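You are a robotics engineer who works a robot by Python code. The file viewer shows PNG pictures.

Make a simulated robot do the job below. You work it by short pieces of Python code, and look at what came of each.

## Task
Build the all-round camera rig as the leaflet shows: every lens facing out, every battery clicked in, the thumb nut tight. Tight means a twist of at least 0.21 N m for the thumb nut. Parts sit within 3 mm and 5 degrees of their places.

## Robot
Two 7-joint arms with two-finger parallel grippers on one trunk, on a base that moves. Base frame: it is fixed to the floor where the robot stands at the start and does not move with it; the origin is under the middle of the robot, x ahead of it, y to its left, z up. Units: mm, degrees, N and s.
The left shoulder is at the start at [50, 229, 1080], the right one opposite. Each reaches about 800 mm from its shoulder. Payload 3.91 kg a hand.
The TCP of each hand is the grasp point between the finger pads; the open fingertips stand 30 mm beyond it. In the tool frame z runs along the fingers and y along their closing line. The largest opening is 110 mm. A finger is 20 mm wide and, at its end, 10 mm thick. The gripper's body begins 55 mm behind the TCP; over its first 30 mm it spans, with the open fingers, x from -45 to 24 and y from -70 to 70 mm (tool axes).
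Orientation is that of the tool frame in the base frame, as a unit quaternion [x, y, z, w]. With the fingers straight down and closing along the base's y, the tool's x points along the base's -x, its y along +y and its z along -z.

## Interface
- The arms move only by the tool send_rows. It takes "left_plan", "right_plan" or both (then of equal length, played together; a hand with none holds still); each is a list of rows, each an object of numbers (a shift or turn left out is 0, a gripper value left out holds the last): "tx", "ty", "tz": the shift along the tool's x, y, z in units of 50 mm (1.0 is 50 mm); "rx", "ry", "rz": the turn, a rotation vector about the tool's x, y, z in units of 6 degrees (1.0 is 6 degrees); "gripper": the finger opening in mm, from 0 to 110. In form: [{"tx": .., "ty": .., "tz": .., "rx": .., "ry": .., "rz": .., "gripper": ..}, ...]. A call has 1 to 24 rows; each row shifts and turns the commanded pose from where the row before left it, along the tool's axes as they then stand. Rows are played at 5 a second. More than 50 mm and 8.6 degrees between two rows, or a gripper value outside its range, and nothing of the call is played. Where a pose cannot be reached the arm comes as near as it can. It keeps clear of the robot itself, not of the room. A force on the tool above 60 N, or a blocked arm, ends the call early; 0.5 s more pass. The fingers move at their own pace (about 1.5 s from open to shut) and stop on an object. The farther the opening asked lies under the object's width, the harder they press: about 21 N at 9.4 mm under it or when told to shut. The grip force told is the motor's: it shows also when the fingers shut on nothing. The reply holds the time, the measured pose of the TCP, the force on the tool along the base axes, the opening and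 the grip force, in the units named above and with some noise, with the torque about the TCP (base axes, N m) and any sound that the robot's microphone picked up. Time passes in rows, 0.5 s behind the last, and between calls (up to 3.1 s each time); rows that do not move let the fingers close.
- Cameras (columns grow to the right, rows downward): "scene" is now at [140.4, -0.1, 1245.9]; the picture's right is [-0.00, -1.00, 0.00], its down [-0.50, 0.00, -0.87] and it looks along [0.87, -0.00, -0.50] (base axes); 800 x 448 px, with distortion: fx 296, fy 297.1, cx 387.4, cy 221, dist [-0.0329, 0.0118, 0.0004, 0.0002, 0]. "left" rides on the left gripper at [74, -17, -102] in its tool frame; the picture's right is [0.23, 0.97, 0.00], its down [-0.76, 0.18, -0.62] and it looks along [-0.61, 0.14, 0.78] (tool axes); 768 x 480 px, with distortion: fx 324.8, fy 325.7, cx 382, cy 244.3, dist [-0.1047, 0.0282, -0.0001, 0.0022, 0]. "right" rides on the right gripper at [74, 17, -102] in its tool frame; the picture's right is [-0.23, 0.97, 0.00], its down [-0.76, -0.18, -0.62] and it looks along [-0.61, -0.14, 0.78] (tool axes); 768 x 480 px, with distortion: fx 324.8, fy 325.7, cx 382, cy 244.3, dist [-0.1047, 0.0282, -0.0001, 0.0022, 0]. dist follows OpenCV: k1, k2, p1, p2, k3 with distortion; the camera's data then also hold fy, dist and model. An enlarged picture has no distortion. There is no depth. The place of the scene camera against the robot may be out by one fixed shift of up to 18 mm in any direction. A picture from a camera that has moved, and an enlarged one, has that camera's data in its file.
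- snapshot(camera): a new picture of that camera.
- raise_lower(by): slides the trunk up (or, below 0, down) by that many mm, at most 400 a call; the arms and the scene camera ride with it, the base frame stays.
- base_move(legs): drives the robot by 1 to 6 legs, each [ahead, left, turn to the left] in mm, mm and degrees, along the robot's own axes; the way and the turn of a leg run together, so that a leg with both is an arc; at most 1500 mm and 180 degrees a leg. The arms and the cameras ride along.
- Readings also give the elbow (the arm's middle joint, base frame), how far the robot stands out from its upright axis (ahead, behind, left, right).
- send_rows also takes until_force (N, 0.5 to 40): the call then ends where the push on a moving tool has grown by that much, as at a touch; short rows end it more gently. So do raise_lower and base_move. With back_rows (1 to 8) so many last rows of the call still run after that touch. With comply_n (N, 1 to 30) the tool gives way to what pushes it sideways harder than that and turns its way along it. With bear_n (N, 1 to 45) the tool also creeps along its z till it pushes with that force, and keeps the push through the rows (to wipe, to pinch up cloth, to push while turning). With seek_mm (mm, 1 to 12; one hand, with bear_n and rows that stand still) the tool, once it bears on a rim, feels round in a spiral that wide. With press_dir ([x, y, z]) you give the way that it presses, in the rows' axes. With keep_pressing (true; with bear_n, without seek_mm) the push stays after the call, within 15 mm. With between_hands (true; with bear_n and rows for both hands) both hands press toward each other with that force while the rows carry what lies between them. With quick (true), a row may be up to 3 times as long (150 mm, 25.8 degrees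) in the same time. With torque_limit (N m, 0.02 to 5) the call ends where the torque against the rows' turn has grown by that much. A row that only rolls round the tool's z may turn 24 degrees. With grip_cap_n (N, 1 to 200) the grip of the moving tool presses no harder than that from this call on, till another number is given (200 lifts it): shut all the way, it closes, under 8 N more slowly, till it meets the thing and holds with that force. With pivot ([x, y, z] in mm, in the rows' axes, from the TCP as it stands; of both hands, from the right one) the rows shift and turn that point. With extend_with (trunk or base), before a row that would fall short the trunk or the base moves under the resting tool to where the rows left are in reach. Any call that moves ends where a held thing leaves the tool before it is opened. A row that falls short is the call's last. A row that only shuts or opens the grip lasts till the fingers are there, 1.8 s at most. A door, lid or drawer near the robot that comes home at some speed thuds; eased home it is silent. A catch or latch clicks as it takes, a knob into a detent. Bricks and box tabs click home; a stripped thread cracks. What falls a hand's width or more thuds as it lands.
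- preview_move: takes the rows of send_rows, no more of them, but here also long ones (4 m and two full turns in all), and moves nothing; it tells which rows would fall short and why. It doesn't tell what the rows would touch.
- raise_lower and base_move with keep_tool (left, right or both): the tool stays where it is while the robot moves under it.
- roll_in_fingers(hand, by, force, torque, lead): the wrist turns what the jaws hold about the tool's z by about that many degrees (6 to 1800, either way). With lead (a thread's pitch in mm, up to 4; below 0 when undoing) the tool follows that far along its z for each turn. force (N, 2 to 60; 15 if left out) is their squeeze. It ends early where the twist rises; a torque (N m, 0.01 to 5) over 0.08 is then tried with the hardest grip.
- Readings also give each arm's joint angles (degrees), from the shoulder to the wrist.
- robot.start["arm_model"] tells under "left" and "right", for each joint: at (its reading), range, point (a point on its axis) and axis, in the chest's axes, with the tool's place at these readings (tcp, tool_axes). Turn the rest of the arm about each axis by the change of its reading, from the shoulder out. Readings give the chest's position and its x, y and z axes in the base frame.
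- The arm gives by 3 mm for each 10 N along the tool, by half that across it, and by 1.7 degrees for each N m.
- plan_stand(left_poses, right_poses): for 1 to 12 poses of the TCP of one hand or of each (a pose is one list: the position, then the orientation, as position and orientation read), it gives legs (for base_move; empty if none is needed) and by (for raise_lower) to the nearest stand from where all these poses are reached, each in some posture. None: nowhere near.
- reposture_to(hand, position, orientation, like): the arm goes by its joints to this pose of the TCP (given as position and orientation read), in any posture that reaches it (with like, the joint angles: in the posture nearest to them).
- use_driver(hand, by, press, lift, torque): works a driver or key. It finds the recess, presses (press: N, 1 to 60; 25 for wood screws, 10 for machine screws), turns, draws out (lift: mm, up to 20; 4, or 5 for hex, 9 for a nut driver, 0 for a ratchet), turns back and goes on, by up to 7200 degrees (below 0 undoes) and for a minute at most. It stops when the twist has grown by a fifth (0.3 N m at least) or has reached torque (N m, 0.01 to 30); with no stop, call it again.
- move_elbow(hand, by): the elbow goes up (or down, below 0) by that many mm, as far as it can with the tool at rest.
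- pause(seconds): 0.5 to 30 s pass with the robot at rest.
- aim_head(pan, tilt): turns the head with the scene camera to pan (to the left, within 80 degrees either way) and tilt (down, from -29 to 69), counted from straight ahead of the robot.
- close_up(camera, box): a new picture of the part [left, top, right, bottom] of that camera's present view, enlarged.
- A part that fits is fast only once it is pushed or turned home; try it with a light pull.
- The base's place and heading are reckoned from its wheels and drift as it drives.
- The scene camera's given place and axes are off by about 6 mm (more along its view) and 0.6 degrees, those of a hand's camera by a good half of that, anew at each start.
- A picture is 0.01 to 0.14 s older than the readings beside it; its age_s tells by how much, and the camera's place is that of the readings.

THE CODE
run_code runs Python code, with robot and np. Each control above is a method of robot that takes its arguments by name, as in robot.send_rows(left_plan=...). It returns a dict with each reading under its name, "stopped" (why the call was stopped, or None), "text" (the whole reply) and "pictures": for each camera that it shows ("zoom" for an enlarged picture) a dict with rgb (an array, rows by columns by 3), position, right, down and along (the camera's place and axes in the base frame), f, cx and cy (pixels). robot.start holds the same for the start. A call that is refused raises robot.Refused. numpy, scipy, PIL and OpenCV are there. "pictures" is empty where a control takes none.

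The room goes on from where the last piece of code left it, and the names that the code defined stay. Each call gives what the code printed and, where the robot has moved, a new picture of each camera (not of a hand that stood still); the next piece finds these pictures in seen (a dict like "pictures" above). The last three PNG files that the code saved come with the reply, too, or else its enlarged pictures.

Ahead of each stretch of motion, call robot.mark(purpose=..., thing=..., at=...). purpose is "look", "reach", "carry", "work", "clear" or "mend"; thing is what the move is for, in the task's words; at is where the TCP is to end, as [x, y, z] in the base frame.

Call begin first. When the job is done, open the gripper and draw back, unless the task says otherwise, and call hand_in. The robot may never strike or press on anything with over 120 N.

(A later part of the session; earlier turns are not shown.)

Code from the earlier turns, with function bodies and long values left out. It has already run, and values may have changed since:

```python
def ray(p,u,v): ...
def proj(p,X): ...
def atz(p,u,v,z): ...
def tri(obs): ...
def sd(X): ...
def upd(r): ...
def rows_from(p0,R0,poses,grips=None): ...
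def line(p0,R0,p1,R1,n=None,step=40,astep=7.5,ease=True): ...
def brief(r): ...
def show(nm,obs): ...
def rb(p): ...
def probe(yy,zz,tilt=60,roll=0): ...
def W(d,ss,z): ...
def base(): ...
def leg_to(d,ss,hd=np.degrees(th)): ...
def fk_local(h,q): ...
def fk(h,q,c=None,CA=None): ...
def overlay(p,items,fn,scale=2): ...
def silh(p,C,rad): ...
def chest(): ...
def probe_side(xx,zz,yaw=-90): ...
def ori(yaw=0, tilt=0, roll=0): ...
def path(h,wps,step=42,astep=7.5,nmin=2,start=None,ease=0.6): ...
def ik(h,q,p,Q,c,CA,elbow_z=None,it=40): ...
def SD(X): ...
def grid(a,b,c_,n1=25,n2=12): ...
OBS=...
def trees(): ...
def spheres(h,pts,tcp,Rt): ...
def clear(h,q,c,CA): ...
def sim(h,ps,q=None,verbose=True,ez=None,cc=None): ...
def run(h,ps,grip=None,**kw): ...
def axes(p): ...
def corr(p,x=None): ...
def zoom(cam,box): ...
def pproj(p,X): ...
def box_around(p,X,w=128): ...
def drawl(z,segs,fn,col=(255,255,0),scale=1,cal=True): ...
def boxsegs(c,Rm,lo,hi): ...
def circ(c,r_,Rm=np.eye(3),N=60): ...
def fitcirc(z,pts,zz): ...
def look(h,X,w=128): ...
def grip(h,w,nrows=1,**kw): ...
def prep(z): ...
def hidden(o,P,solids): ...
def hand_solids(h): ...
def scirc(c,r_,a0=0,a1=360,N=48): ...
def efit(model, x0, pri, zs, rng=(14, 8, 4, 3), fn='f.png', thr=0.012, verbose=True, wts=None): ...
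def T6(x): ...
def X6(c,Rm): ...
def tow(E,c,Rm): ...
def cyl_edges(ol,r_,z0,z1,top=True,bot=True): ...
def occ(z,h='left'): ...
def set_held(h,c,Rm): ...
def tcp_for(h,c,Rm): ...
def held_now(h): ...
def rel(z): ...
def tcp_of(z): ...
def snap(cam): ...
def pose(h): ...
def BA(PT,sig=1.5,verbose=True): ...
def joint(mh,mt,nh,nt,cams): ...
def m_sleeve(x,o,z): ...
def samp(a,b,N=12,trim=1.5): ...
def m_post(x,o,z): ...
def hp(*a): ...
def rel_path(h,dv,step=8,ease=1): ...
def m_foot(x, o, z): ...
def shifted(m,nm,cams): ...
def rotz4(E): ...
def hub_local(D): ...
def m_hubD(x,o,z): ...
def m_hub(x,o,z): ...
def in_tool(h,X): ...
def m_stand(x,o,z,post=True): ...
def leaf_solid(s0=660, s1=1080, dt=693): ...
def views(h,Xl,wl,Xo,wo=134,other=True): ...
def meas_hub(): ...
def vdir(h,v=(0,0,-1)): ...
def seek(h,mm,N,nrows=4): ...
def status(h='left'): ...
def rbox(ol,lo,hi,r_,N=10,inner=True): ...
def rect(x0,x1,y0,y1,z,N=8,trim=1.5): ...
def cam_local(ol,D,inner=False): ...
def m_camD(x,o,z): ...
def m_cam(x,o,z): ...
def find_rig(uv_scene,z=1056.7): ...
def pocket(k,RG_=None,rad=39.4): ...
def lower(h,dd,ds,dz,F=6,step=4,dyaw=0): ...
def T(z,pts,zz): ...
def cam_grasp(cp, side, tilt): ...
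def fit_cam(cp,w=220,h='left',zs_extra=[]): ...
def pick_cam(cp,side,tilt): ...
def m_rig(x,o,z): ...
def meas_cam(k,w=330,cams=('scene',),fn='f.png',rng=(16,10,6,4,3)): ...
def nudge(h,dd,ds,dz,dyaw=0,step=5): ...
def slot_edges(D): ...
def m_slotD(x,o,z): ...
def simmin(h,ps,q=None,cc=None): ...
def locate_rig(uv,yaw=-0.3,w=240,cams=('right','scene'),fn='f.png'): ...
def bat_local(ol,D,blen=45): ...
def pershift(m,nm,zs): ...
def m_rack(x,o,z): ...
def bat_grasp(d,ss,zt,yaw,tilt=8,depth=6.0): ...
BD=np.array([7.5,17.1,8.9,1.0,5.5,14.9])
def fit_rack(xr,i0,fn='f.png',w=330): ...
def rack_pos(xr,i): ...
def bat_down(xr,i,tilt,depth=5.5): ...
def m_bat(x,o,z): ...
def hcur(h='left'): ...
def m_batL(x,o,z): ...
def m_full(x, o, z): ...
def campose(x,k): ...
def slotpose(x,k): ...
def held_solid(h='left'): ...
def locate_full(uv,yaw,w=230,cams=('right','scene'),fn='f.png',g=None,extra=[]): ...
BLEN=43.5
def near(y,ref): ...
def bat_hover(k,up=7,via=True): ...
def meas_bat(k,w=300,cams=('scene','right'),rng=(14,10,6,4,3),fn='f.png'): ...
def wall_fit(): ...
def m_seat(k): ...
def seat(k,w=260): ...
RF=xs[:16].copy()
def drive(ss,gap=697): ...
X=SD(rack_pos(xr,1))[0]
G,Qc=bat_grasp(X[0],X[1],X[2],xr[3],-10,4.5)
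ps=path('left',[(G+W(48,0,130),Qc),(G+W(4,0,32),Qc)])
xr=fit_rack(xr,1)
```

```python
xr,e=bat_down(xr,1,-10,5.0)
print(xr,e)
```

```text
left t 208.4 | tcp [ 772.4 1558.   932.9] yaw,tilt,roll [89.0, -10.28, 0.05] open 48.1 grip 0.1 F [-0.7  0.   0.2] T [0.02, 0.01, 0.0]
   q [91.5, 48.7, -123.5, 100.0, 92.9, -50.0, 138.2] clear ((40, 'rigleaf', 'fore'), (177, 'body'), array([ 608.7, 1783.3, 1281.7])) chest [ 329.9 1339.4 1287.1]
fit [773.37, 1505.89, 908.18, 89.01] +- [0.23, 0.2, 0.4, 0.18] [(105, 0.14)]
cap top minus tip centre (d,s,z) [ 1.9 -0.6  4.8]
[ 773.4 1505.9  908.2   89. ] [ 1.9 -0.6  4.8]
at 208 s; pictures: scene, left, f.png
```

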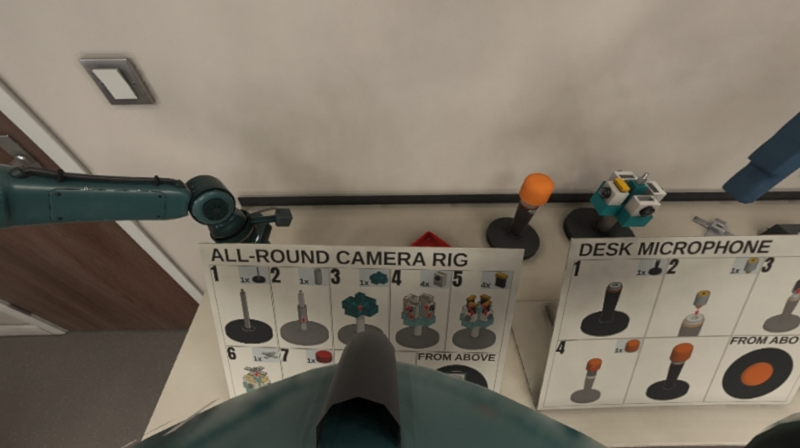

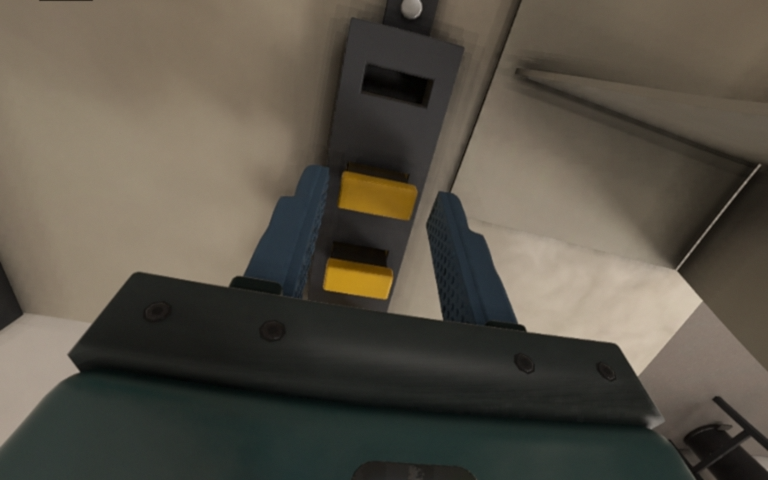

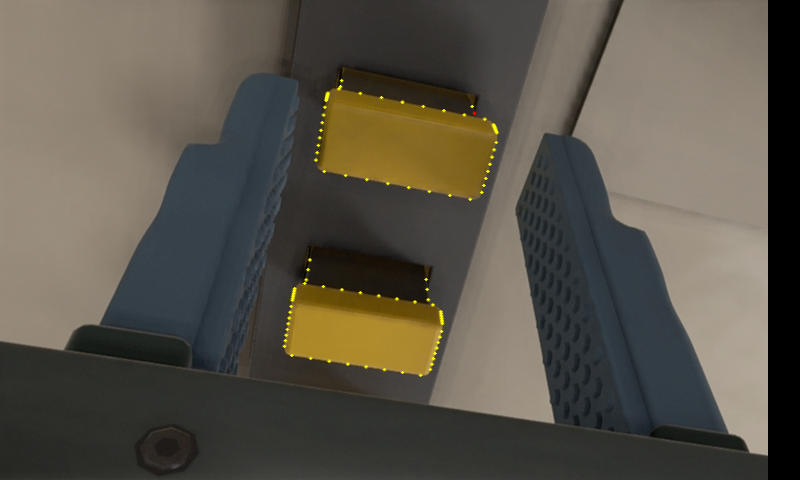

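```python
p0,Q0=pose('left')
r=run('left',[(p0+W(1.6,0,0),Q0)],grip=44)
r=grip('left',0)
pp,QQ=pose('left'); tip=pp+QQ.apply([0,0,30])
e=SD(rack_pos(xr,1)-tip)[0]; print(e)
set_held('left',rack_pos(xr,1)-W(e[0],0,0),T6([0,0,0,xr[3],0,0])[1])
robot.mark(purpose='carry',thing='battery',at=W(890,760,1060).tolist())
r=run('left',rel_path('left',W(0,0,26)),until_force=8)
print(r['stopped'], held_now('left'))
```

```text
left t 209.2 | tcp [ 775.6 1557.7  932.4] yaw,tilt,roll [89.05, -10.31, 0.0] open 44.1 grip 0.1 F [0.  1.3 0. ] T [-0.01, 0.0, 0.06]
   q [91.4, 48.5, -123.3, 99.4, 93.3, -50.1, 137.8] clear ((41, 'rigleaf', 'fore'), (174, 'body'), array([ 609.5, 1782.4, 1281.5])) chest [ 329.9 1339.3 1287.1]
left t 210.0 | tcp [ 775.6 1557.7  932.4] yaw,tilt,roll [89.05, -10.31, -0.0] open 32.9 grip 21.0 F [ 0.4 -0.5  0. ] T [0.02, 0.01, -0.01]
   q [91.4, 48.5, -123.3, 99.4, 93.3, -50.1, 137.8] clear ((41, 'rigleaf', 'fore'), (174, 'body'), array([ 609.5, 1782.4, 1281.5])) chest [ 329.9 1339.3 1287.1]
   >> left_mean force: [-0.06, 0.11, -0.17]
   >> right_mean force: [0.12, -0.07, -0.14]
[-1.3 -0.3  5.3]
left t 211.4 | tcp [ 774.9 1557.1  958.7] yaw,tilt,roll [89.06, -10.24, -0.02] open 32.9 grip 20.9 F [-0.2  0.2 -1. ] T [-0.03, 0.02, 0.0]
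   q [94.3, 50.1, -122.0, 101.9, 94.4, -53.4, 138.3] clear ((43, 'rigleaf', 'body'), (174, 'body'), array([ 603.6, 1788.4, 1292.5])) chest [ 329.9 1339.3 1287.1]
None [ 774.8 1551.5  934.5   89.    -0.1   -0. ]
at 211 s; pictures: scene, left
```

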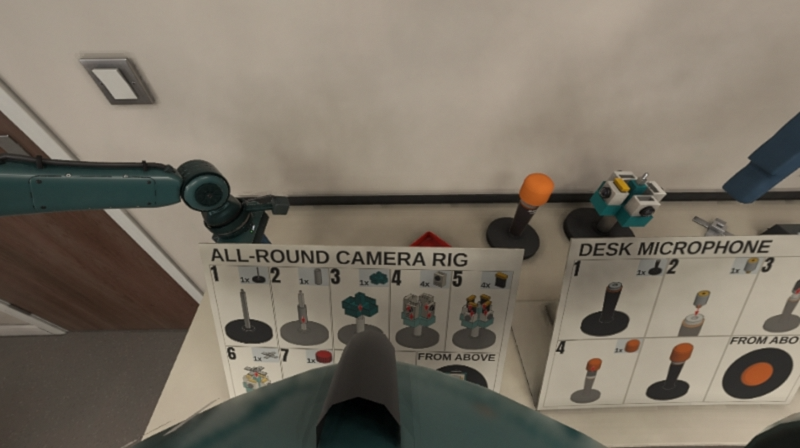

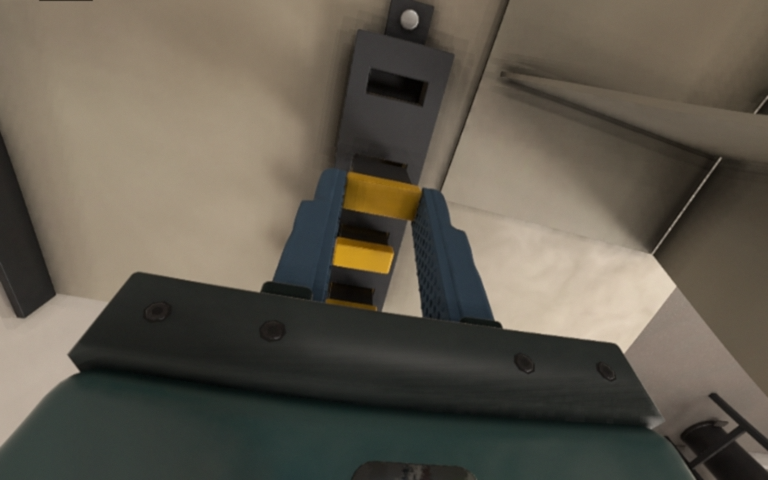

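```python
print(slotpose(RF,3), slotpose(RF,1), slotpose(RF,0), slotpose(RF,2))
ps=path('left',[hp(783,1550,975,89,0,0),hp(835,1530,1060,89,0,0),hp(885,1480,1140,88.5,0,0)])
sim('left',ps)
WF=wall_fit(); print(WF)
```

```text
[ 894.2  753.4 1017.1  -90.8    0.     0. ] [ 896.5  824.5 1017.1   88.5    0.     0. ] [ 931.   787.5 1017.1   -1.5    0.     0. ] [ 860.4  789.4 1017.1  178.1    0.     0. ]
0 [ 779. 1557.  983.] err 0.0 (35, 'rigleaf', 'body') wall (171, 'body') elb [ 599. 1792. 1302.] [  97.   51. -121.  103.   96.  -56.  138.]
1 [ 793. 1554. 1021.] err 0.0 (33, 'rigleaf', 'body') wall (158, 'body') elb [ 600. 1790. 1317.] [ 101.   51. -119.  102.  100.  -61.  136.]
2 [ 816. 1546. 1055.] err 0.0 (57, 'rigleaf', 'body') wall (134, 'body') elb [ 608. 1779. 1329.] [ 103.   48. -116.   97.  105.  -65.  134.]
3 [ 837. 1534. 1088.] err 0.0 (81, 'rigleaf', 'body') wall (113, 'body') elb [ 620. 1764. 1341.] [ 105.   44. -114.   92.  108.  -69.  133.]
4 [ 856. 1517. 1120.] err 0.0 (110, 'rigleaf', 'body') wall (94, 'body') elb [ 632. 1745. 1353.] [ 107.   40. -112.   87.  112.  -73.  132.]
5 [ 875. 1496. 1150.] err 0.0 (143, 'rigleaf', 'body') wall (74, 'body') elb [ 645. 1720. 1364.] [ 108.   34. -110.   80.  114.  -77.  130.]
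6 [ 885. 1486. 1164.] err 0.0 (159, 'rigleaf', 'body') wall (65, 'body') elb [ 651. 1706. 1369.] [ 109.   32. -109.   76.  116.  -79.  130.]
wall: d(s)=1003.3+0.0119 s  (0.68 deg), n=52; robot to strip 688.9; heading vs wall -0.77
(np.float64(1003.2900299116164), np.float64(0.011928142295814124))
at 211 s; pictures: none, as the robot has not moved
```

```python
ps=path('left',[hp(786,1550,970,89,0,0),hp(840,1520,1060,89,0,0),hp(885,1455,1140,88.5,0,0)])
print(simmin('left',ps))
r=run('left',ps)
drive(685)
WF=wall_fit()
```

```text
(array([ 108.3,   28.3, -108.5,   74.6,  115.7,  -78.4,  131.8]), ((37, 'rigleaf', 'body', 0), 'wall', 65, 'err', np.float64(0.0), 'elb', [659.0, 1691.0, 1370.0], [108.0, 28.0, -109.0, 75.0, 116.0, -78.0, 132.0]))
left t 213.2 | tcp [ 884.8 1459.5 1166.4] yaw,tilt,roll [88.59, -10.19, 0.16] open 32.9 grip 20.9 F [ 0.1 -0.7 -0.1] T [0.01, -0.03, 0.01]
   q [109.3, 27.5, -109.2, 73.8, 117.0, -78.8, 131.6] clear ((161, 'rigleaf', 'body'), (64, 'body'), array([ 658.5, 1687.7, 1369.5])) chest [ 329.6 1340.6 1281.9]
left t 219.2 | tcp [ 866.   787.1 1166.5] yaw,tilt,roll [88.71, -10.26, 0.25] open 32.9 grip 21.0 F [-0.2 -0.3 -0.7] T [0.01, -0.02, 0.01]
   q [109.3, 27.5, -109.2, 73.8, 117.0, -78.7, 131.6] clear ((85, 'post', 'tip'), (84, 'body'), array([ 638.1, 1015.1, 1369.6])) chest [ 309.8  667.5 1281.8]
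base [308.  667.1   0. ] -42.7
wall: d(s)=1004.2+0.0104 s  (0.59 deg), n=80; robot to strip 703.1; heading vs wall -0.86
at 219 s; pictures: scene, right, left
```

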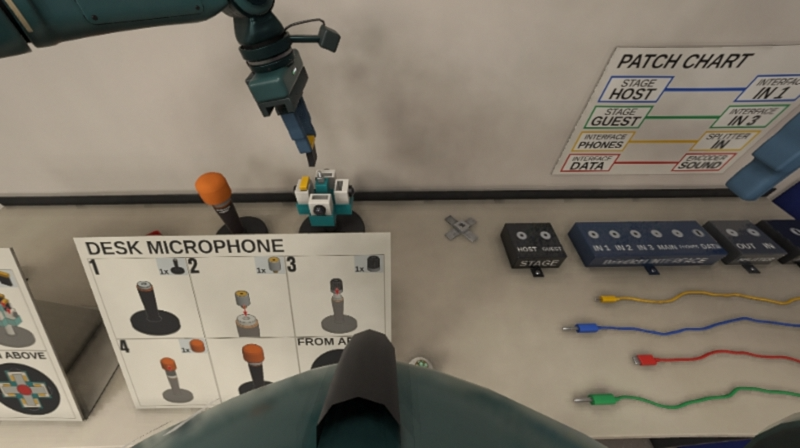

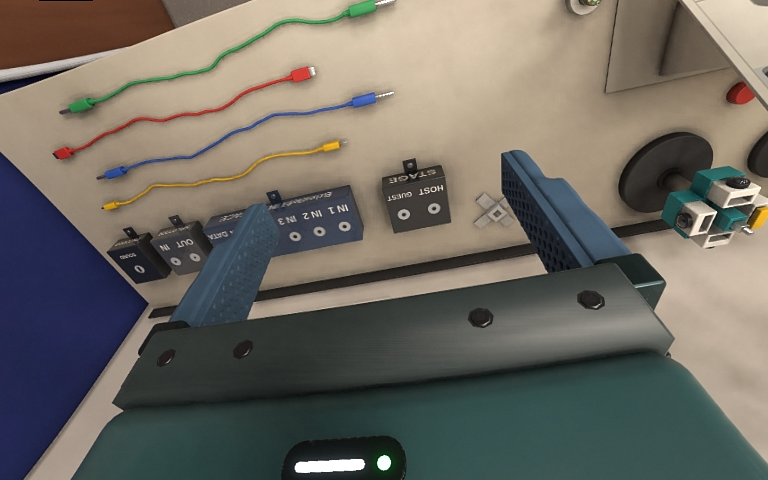

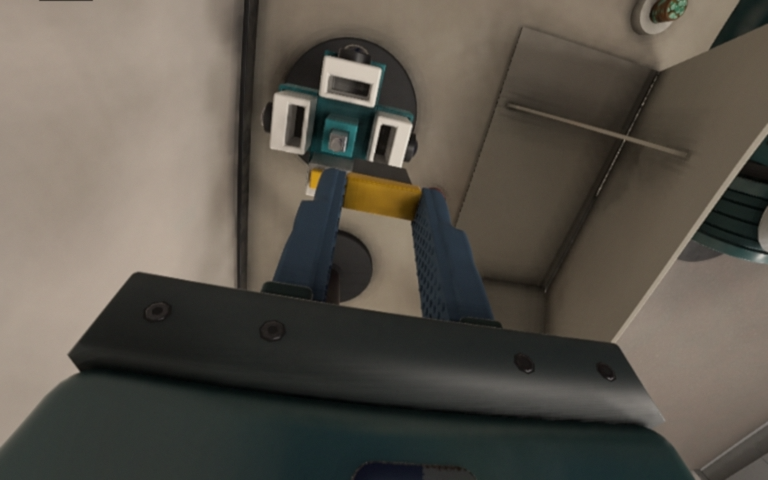

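```python
RF=locate_full((336,141),-1.6,extra=held_solid())
print(RF[:4])
h0=held_now('left'); print(h0)
z=occ(look('left',W(h0[0],h0[1],h0[2]-10),150))
x=efit(m_batL,h0,(1,1,0.7,1,3,1.5),[z],rng=(10,6,4,3),fn='g.png')
print(x-h0)
```

```text
fit [893.03, 777.81, 958.24, -1.63, -0.24, -0.1, 0.13, 0.14, 0.26, -0.1, -0.52, 0.1, -0.14, -0.36, -0.24, 0.49, 0.06, -1.12, 1.66, -0.39, 2.56, 1.19] +- [0.08, 0.12, 0.51, 0.1, 0.15, 0.2, 0.48, 0.23, 0.2, 0.55, 0.14, 0.17, 0.47, 0.14, 0.14, 0.45, 0.52, 0.6, 0.7, 0.86, 0.25, 0.88] [(281, 0.53), (345, 0.66), (379, 0.56)]
[893.  777.8 958.2  -1.6]
[ 865.7  781.5 1142.3   88.6   -0.1    0.2]
Traceback (most recent call last):
  File "code132", line 6, in <module>
    x=efit(m_batL,h0,(1,1,0.7,1,3,1.5),[z],rng=(10,6,4,3),fn='g.png')
  File "code44", line 29, in efit
    E,sol=model(x,p['position'],z);g=prep(z);H,Wd=g.shape[:2]
          ~~~~~^^^^^^^^^^^^^^^^^^^
  File "code111", line 3, in m_batL
    c,Rm=T6(x[:6]);D=BD.copy();D[4],D[5]=x[7],x[8];E,so=bat_local((o-c)@Rm,D,x[6]);return tow(E,c,Rm),[(c,Rm,a,b) for a,b in so]
                                         ~^^^
IndexError: index 7 is out of bounds for axis 0 with size 6
at 219 s; pictures: f.png
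```

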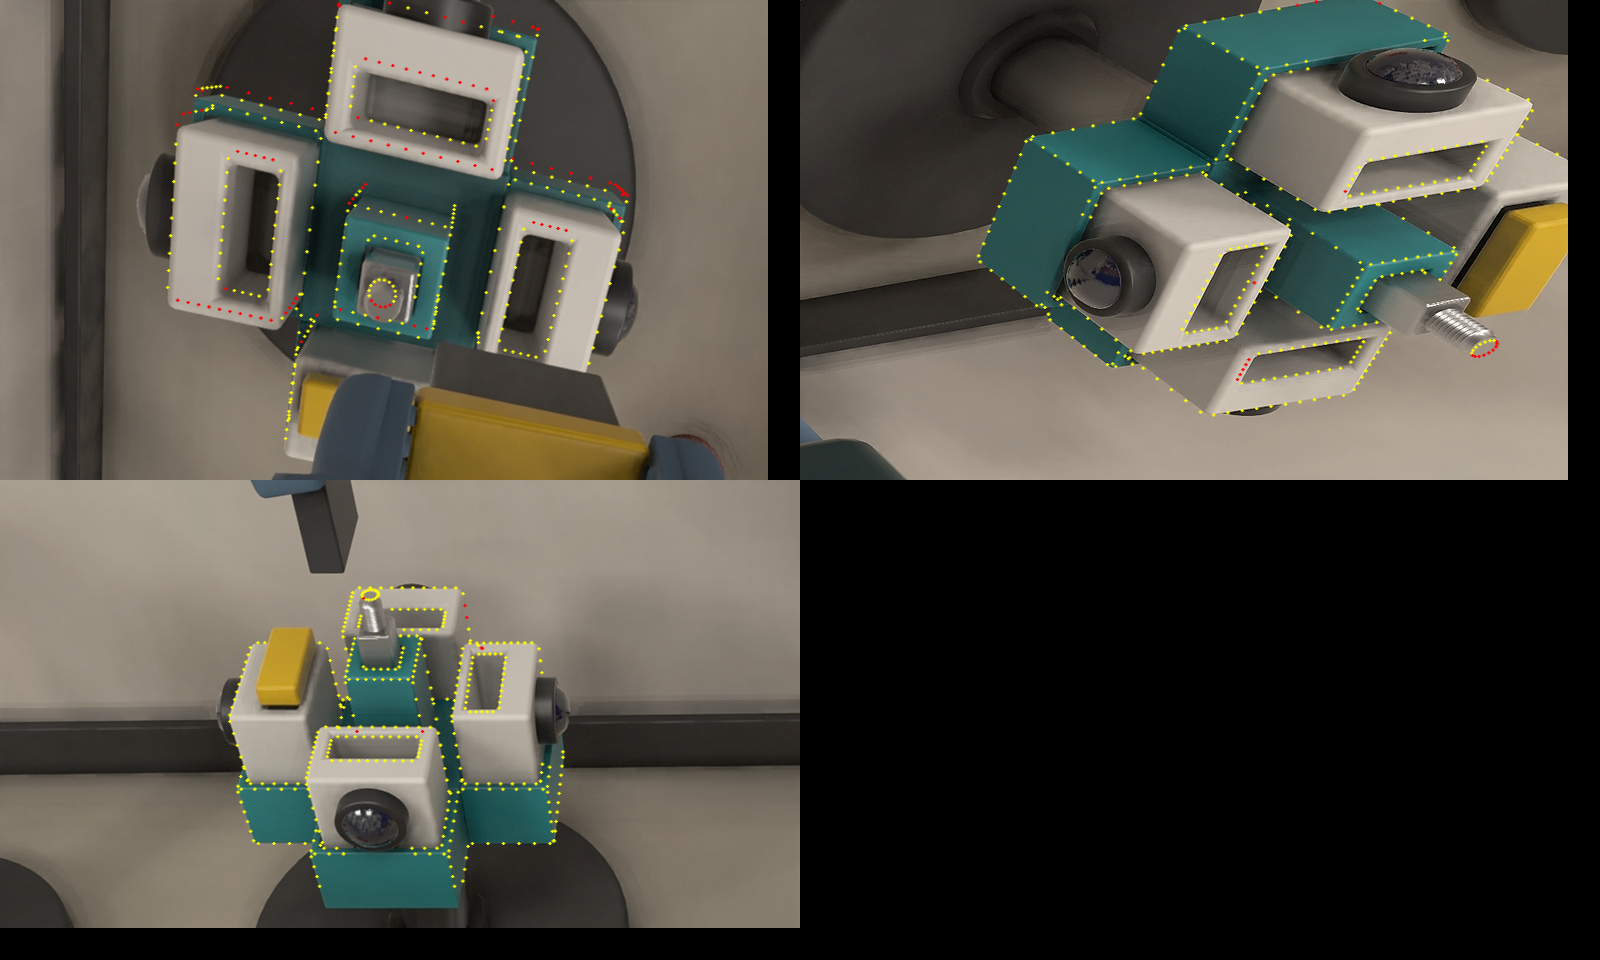

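```python
RF=locate_full((337,144),-1.6,extra=held_solid())
print(RF[:4])
h0=held_now('left'); print(h0, BD, BLEN)
```

```text
fit [893.03, 780.13, 958.19, -1.68, -0.19, -0.04, 0.03, 0.21, 0.24, -0.1, -0.55, 0.06, -0.05, -0.47, -0.19, 0.46, 0.22, -3.25, 1.51, -0.01, 0.32, 0.87] +- [0.07, 0.09, 0.45, 0.09, 0.13, 0.15, 0.42, 0.23, 0.19, 0.55, 0.13, 0.16, 0.47, 0.12, 0.14, 0.43, 0.5, 0.58, 0.65, 0.85, 0.24, 0.84] [(366, 0.49), (351, 0.69), (379, 0.53)]
[893.  780.1 958.2  -1.7]
[ 865.7  781.5 1142.3   88.6   -0.1    0.2] [ 7.5 17.1  8.9  1.   5.3 14.9] 43.5
at 219 s; pictures: f.png
```

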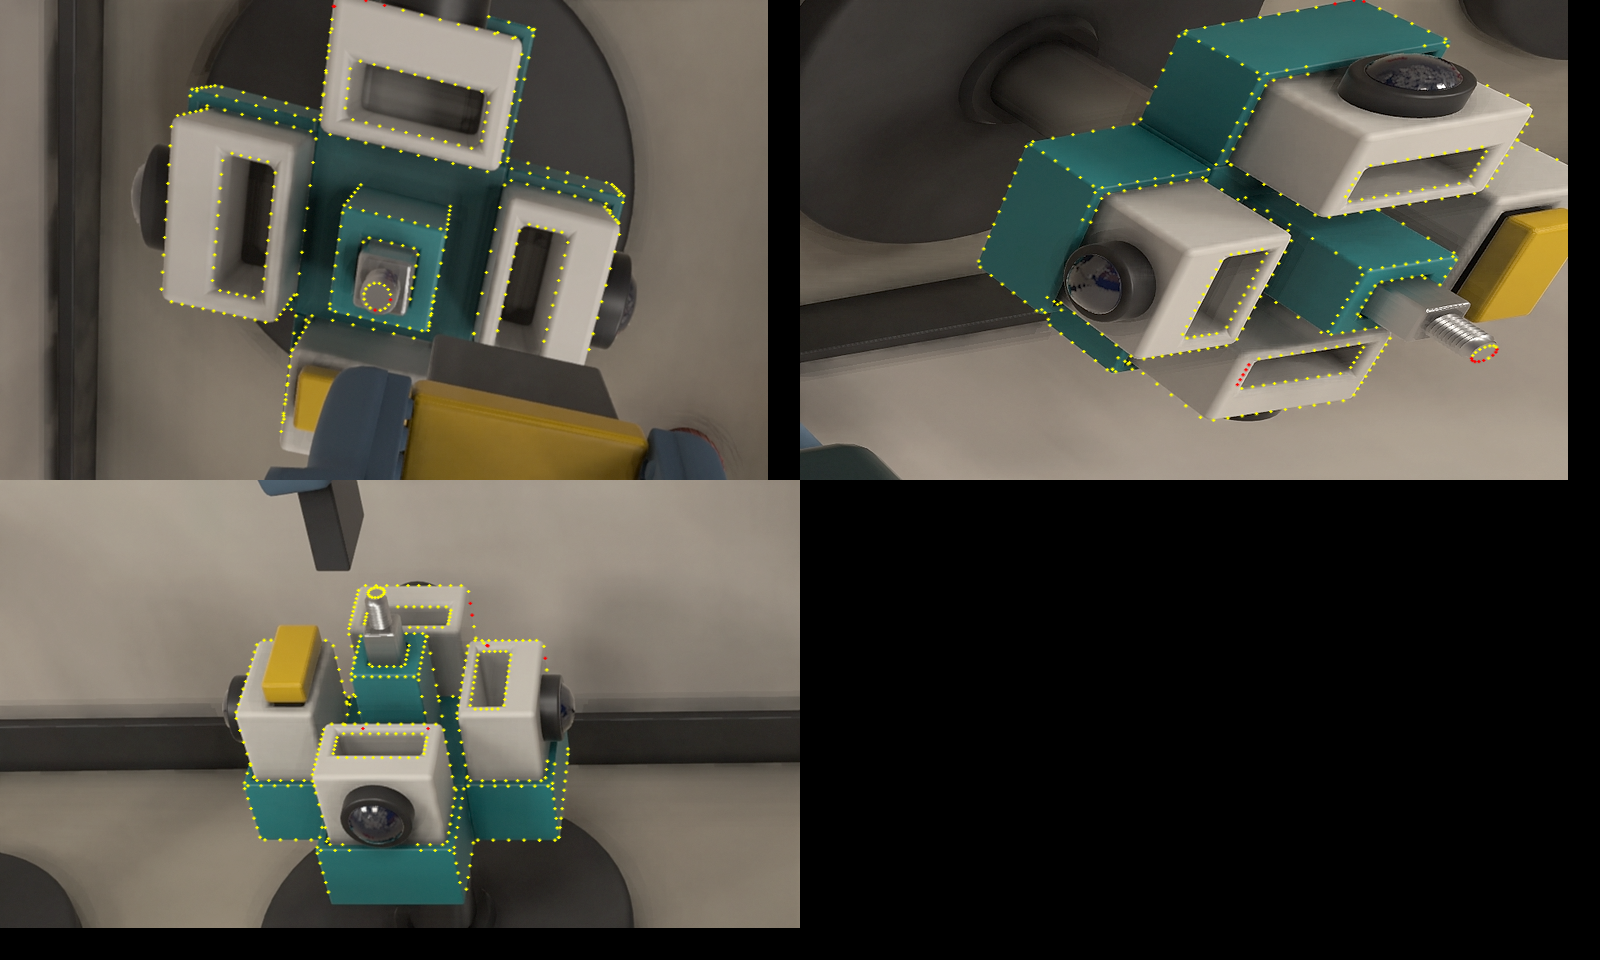

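```python
RF=RF[:16]
h0=held_now('left')
Xc=W(h0[0],h0[1],h0[2]-18)
zs=[occ(look('left',W(h0[0],h0[1],h0[2]-10),150)),look('scene',Xc,134)]
zs[1]=occ(zs[1])
def m_b2(x,o,z):
    xx=np.r_[x[:6],BLEN,BD[4],BD[5]].astype(float)
    if z is zs[1]: xx[:3]+=x[6:9]
    return m_batL(xx,o,z)
x=efit(m_b2,np.r_[h0,0,0,1],(1,1,0.7,1,3,1.5,2,2,2),zs,rng=(10,6,4,3),fn='g.png')
print(x[:6]-h0,x[6:])
```

```text
fit [865.81, 781.12, 1142.06, 88.74, 0.35, 0.73, 0.24, 0.67, 1.43] +- [0.41, 0.21, 0.61, 0.4, 0.21, 0.6, 1.58, 0.46, 1.25] [(31, 0.26), (35, 0.09)]
[ 0.1 -0.3 -0.2  0.1  0.4  0.5] [0.2 0.7 1.4]
at 219 s; pictures: g.png
```

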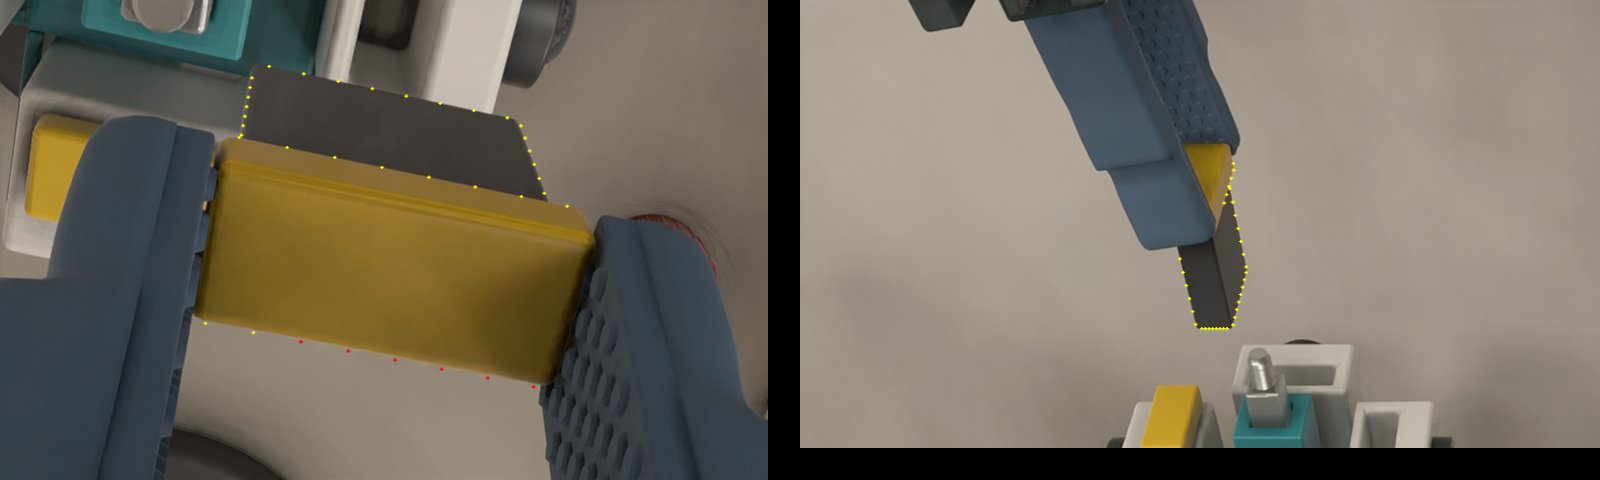

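```python
set_held('left',*T6(x[:6]))
sp=slotpose(RF,3); print(sp)
Hh=bat_hover(3)
ps=path('left',[hp(sp[0]-2,sp[1]+2,1112,88.9,0,0),Hh],step=30)
for p_,Q_ in ps: print(SD(p_)[0])
robot.mark(purpose='carry',thing='battery',at=(Hh[0]-np.array([0,0,41])).tolist())
r=run('left',ps)
x,m=meas_bat(3)
```

```text
[ 891.8  745.  1019.6  -91.2    0.     0. ]
[ 877.6  770.  1158.3]
[ 889.3  753.2 1138.6]
[ 891.3  751.  1111.1]
[ 891.6  750.8 1094.6]
left t 221.0 | tcp [ 891.9  752.7 1095.2] yaw,tilt,roll [88.71, -9.83, -0.39] open 32.9 grip 20.7 F [ 0.8 -0.2  0.7] T [0.0, 0.02, 0.0]
   q [100.2, 19.2, -109.3, 64.3, 113.1, -73.4, 130.4] clear ((37, 'post', 'tip'), (59, 'body'), array([ 662.5,  972.9, 1328.3])) chest [ 309.7  668.1 1281.8]
bat [892.19, 746.74, 1071.18, 88.88, -0.11, 0.01] rig [893.4, 781.74, 956.8, -1.61]
miss d,s,yaw [0.02, -0.16, 0.01] bottom above top 9.48
at 221 s; pictures: scene, left, f.png
```

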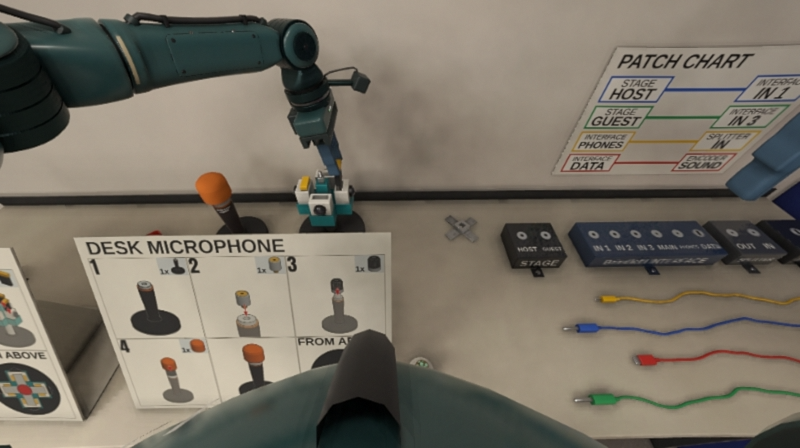

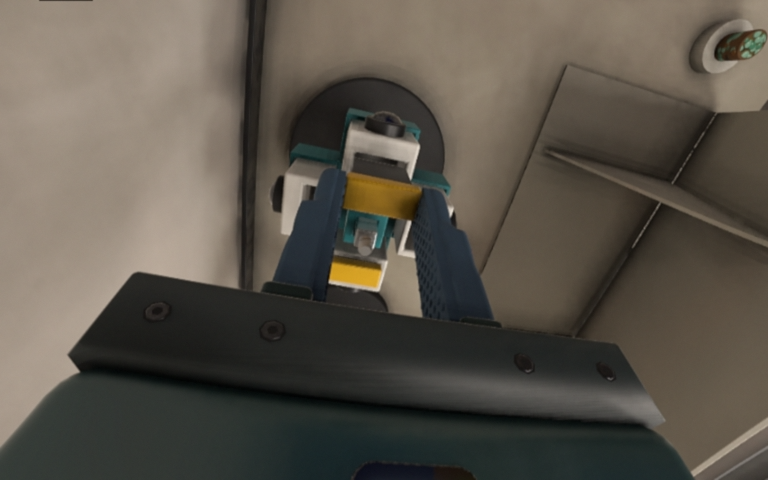

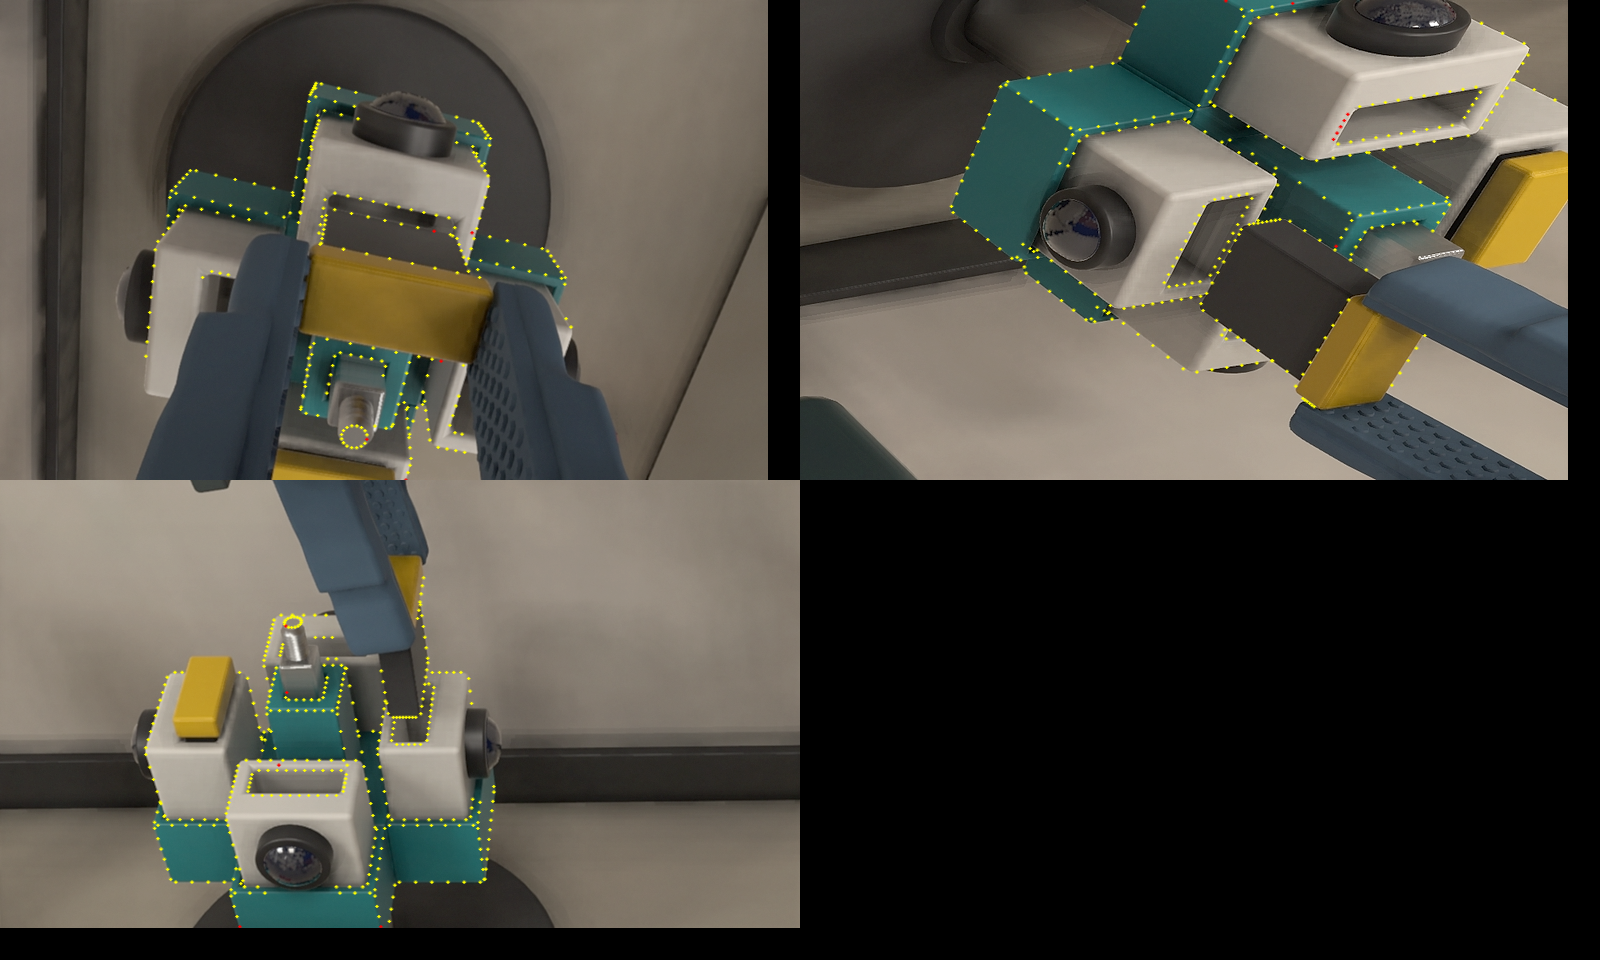

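```python
set_held('left',*T6(x[:6])); RF=x[6:22]
r=lower('left',0,-0.15,-38,F=6)
print(r['stopped'] if r else None)
x,m=meas_bat(3)
```

```text
Traceback (most recent call last):
  File "code136", line 3, in <module>
    r=lower('left',0,-0.15,-38,F=6)
  File "code74", line 4, in lower
    r=run(h,path(h,[(p+W(dd,ds,-4),Q2),(p+W(dd,ds,-dz),Q2)],step=step,ease=1),until_force=F);hn=held_now(h);print('held',np.round(hn,2).tolist());return r,hn
  File "code26", line 89, in run
    r=upd(robot.send_rows(**{h+'_plan':rows},**kw));status(h);return r
          ~~~~~~~~~~~~~~~^^^^^^^^^^^^^^^^^^^^^^^^^
Refused: the rows must be a list of 1 to 24 entries
at 221 s; pictures: none, as the robot has not moved
```

```python
r,hn=lower('left',0,-0.15,38,F=6)
print(r['stopped'])
x,m=meas_bat(3)
```

```text
left t 223.6 | tcp [ 891.6  751.5 1064.5] yaw,tilt,roll [88.58, -9.93, -0.4] open 32.9 grip 20.5 F [ 0.2 -0.6 -0.5] T [0.04, 0.0, 0.01]
   q [97.4, 18.6, -111.0, 63.8, 112.3, -70.0, 129.9] clear ((31, 'post', 'tip'), (59, 'body'), array([ 665.4,  971.1, 1316.3])) chest [ 309.9  669.3 1284.7]
   >> stopped in row 10 (left hand): the force on the tool changed by as much as was asked; the commanded pose now lies on the row's line, as far along as the tool got
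held [891.91, 745.52, 1040.49, 88.75, -0.02, -0.01]
stopped in row 10 (left hand): the force on the tool changed by as much as was asked; the commanded pose now lies on the row's line, as far along as the tool got
bat [891.89, 745.42, 1040.57, 88.76, 0.05, 0.01] rig [892.99, 780.62, 957.38, -1.7]
miss d,s,yaw [-0.22, 0.21, 0.06] bottom above top -21.71
at 224 s; pictures: scene, left, f.png
```

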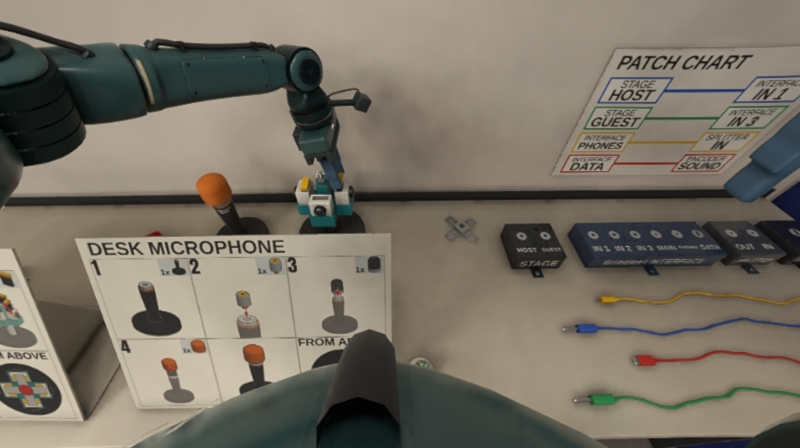

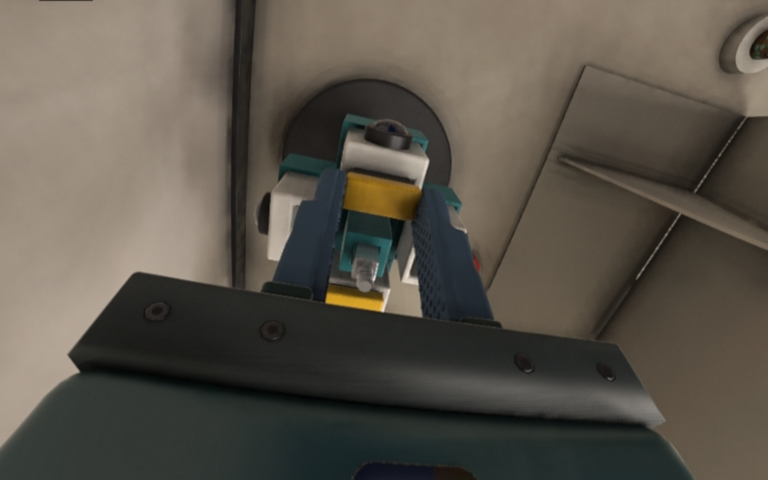

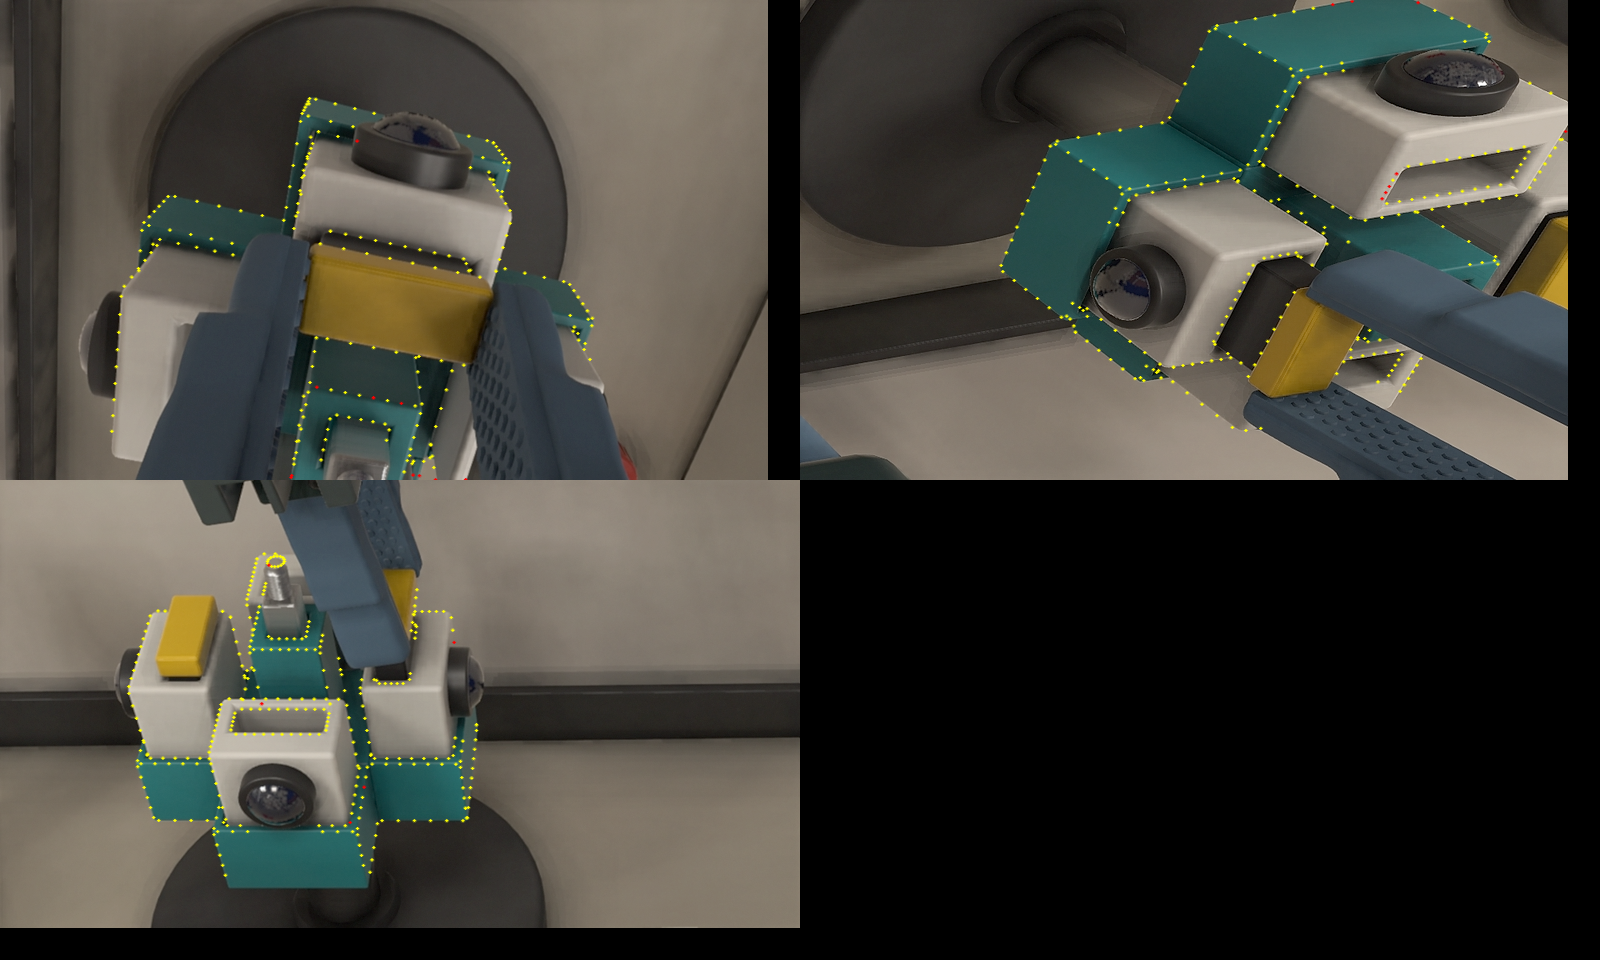

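```python
set_held('left',*T6(x[:6])); RF=x[6:22]
robot.mark(purpose='work',thing='battery',at=(pose('left')[0]-np.array([0,0,13])).tolist())
r=run('left',rel_path('left',W(0,0,-30),step=3.5),until_force=22)
print(r['stopped'], held_now('left'))
x,m=meas_bat(3)
```

```text
left t 226.1 | tcp [ 893.5  750.7 1051.5] yaw,tilt,roll [88.56, -10.31, -0.89] open 32.9 grip 20.8 F [0.  0.6 1.8] T [-0.05, 0.02, -0.03]
   q [95.5, 18.7, -110.3, 63.3, 110.9, -68.7, 129.8] clear ((31, 'post', 'tip'), (58, 'body'), array([ 665.7,  971.5, 1306.5])) chest [ 309.4  669.3 1284.5]
   >> heard: snap
   >> stopped in row 9 (left hand): the force on the tool changed by as much as was asked; the commanded pose now lies on the row's line, as far along as the tool got
stopped in row 9 (left hand): the force on the tool changed by as much as was asked; the commanded pose now lies on the row's line, as far along as the tool got [ 894.   744.5 1027.6   88.8    0.4   -0.5]
bat [894.01, 744.39, 1027.62, 88.78, 0.43, -0.45] rig [893.76, 779.82, 957.67, -0.47]
miss d,s,yaw [-0.97, 0.72, 1.32] bottom above top -34.94
at 226 s; pictures: scene, left, f.png
```

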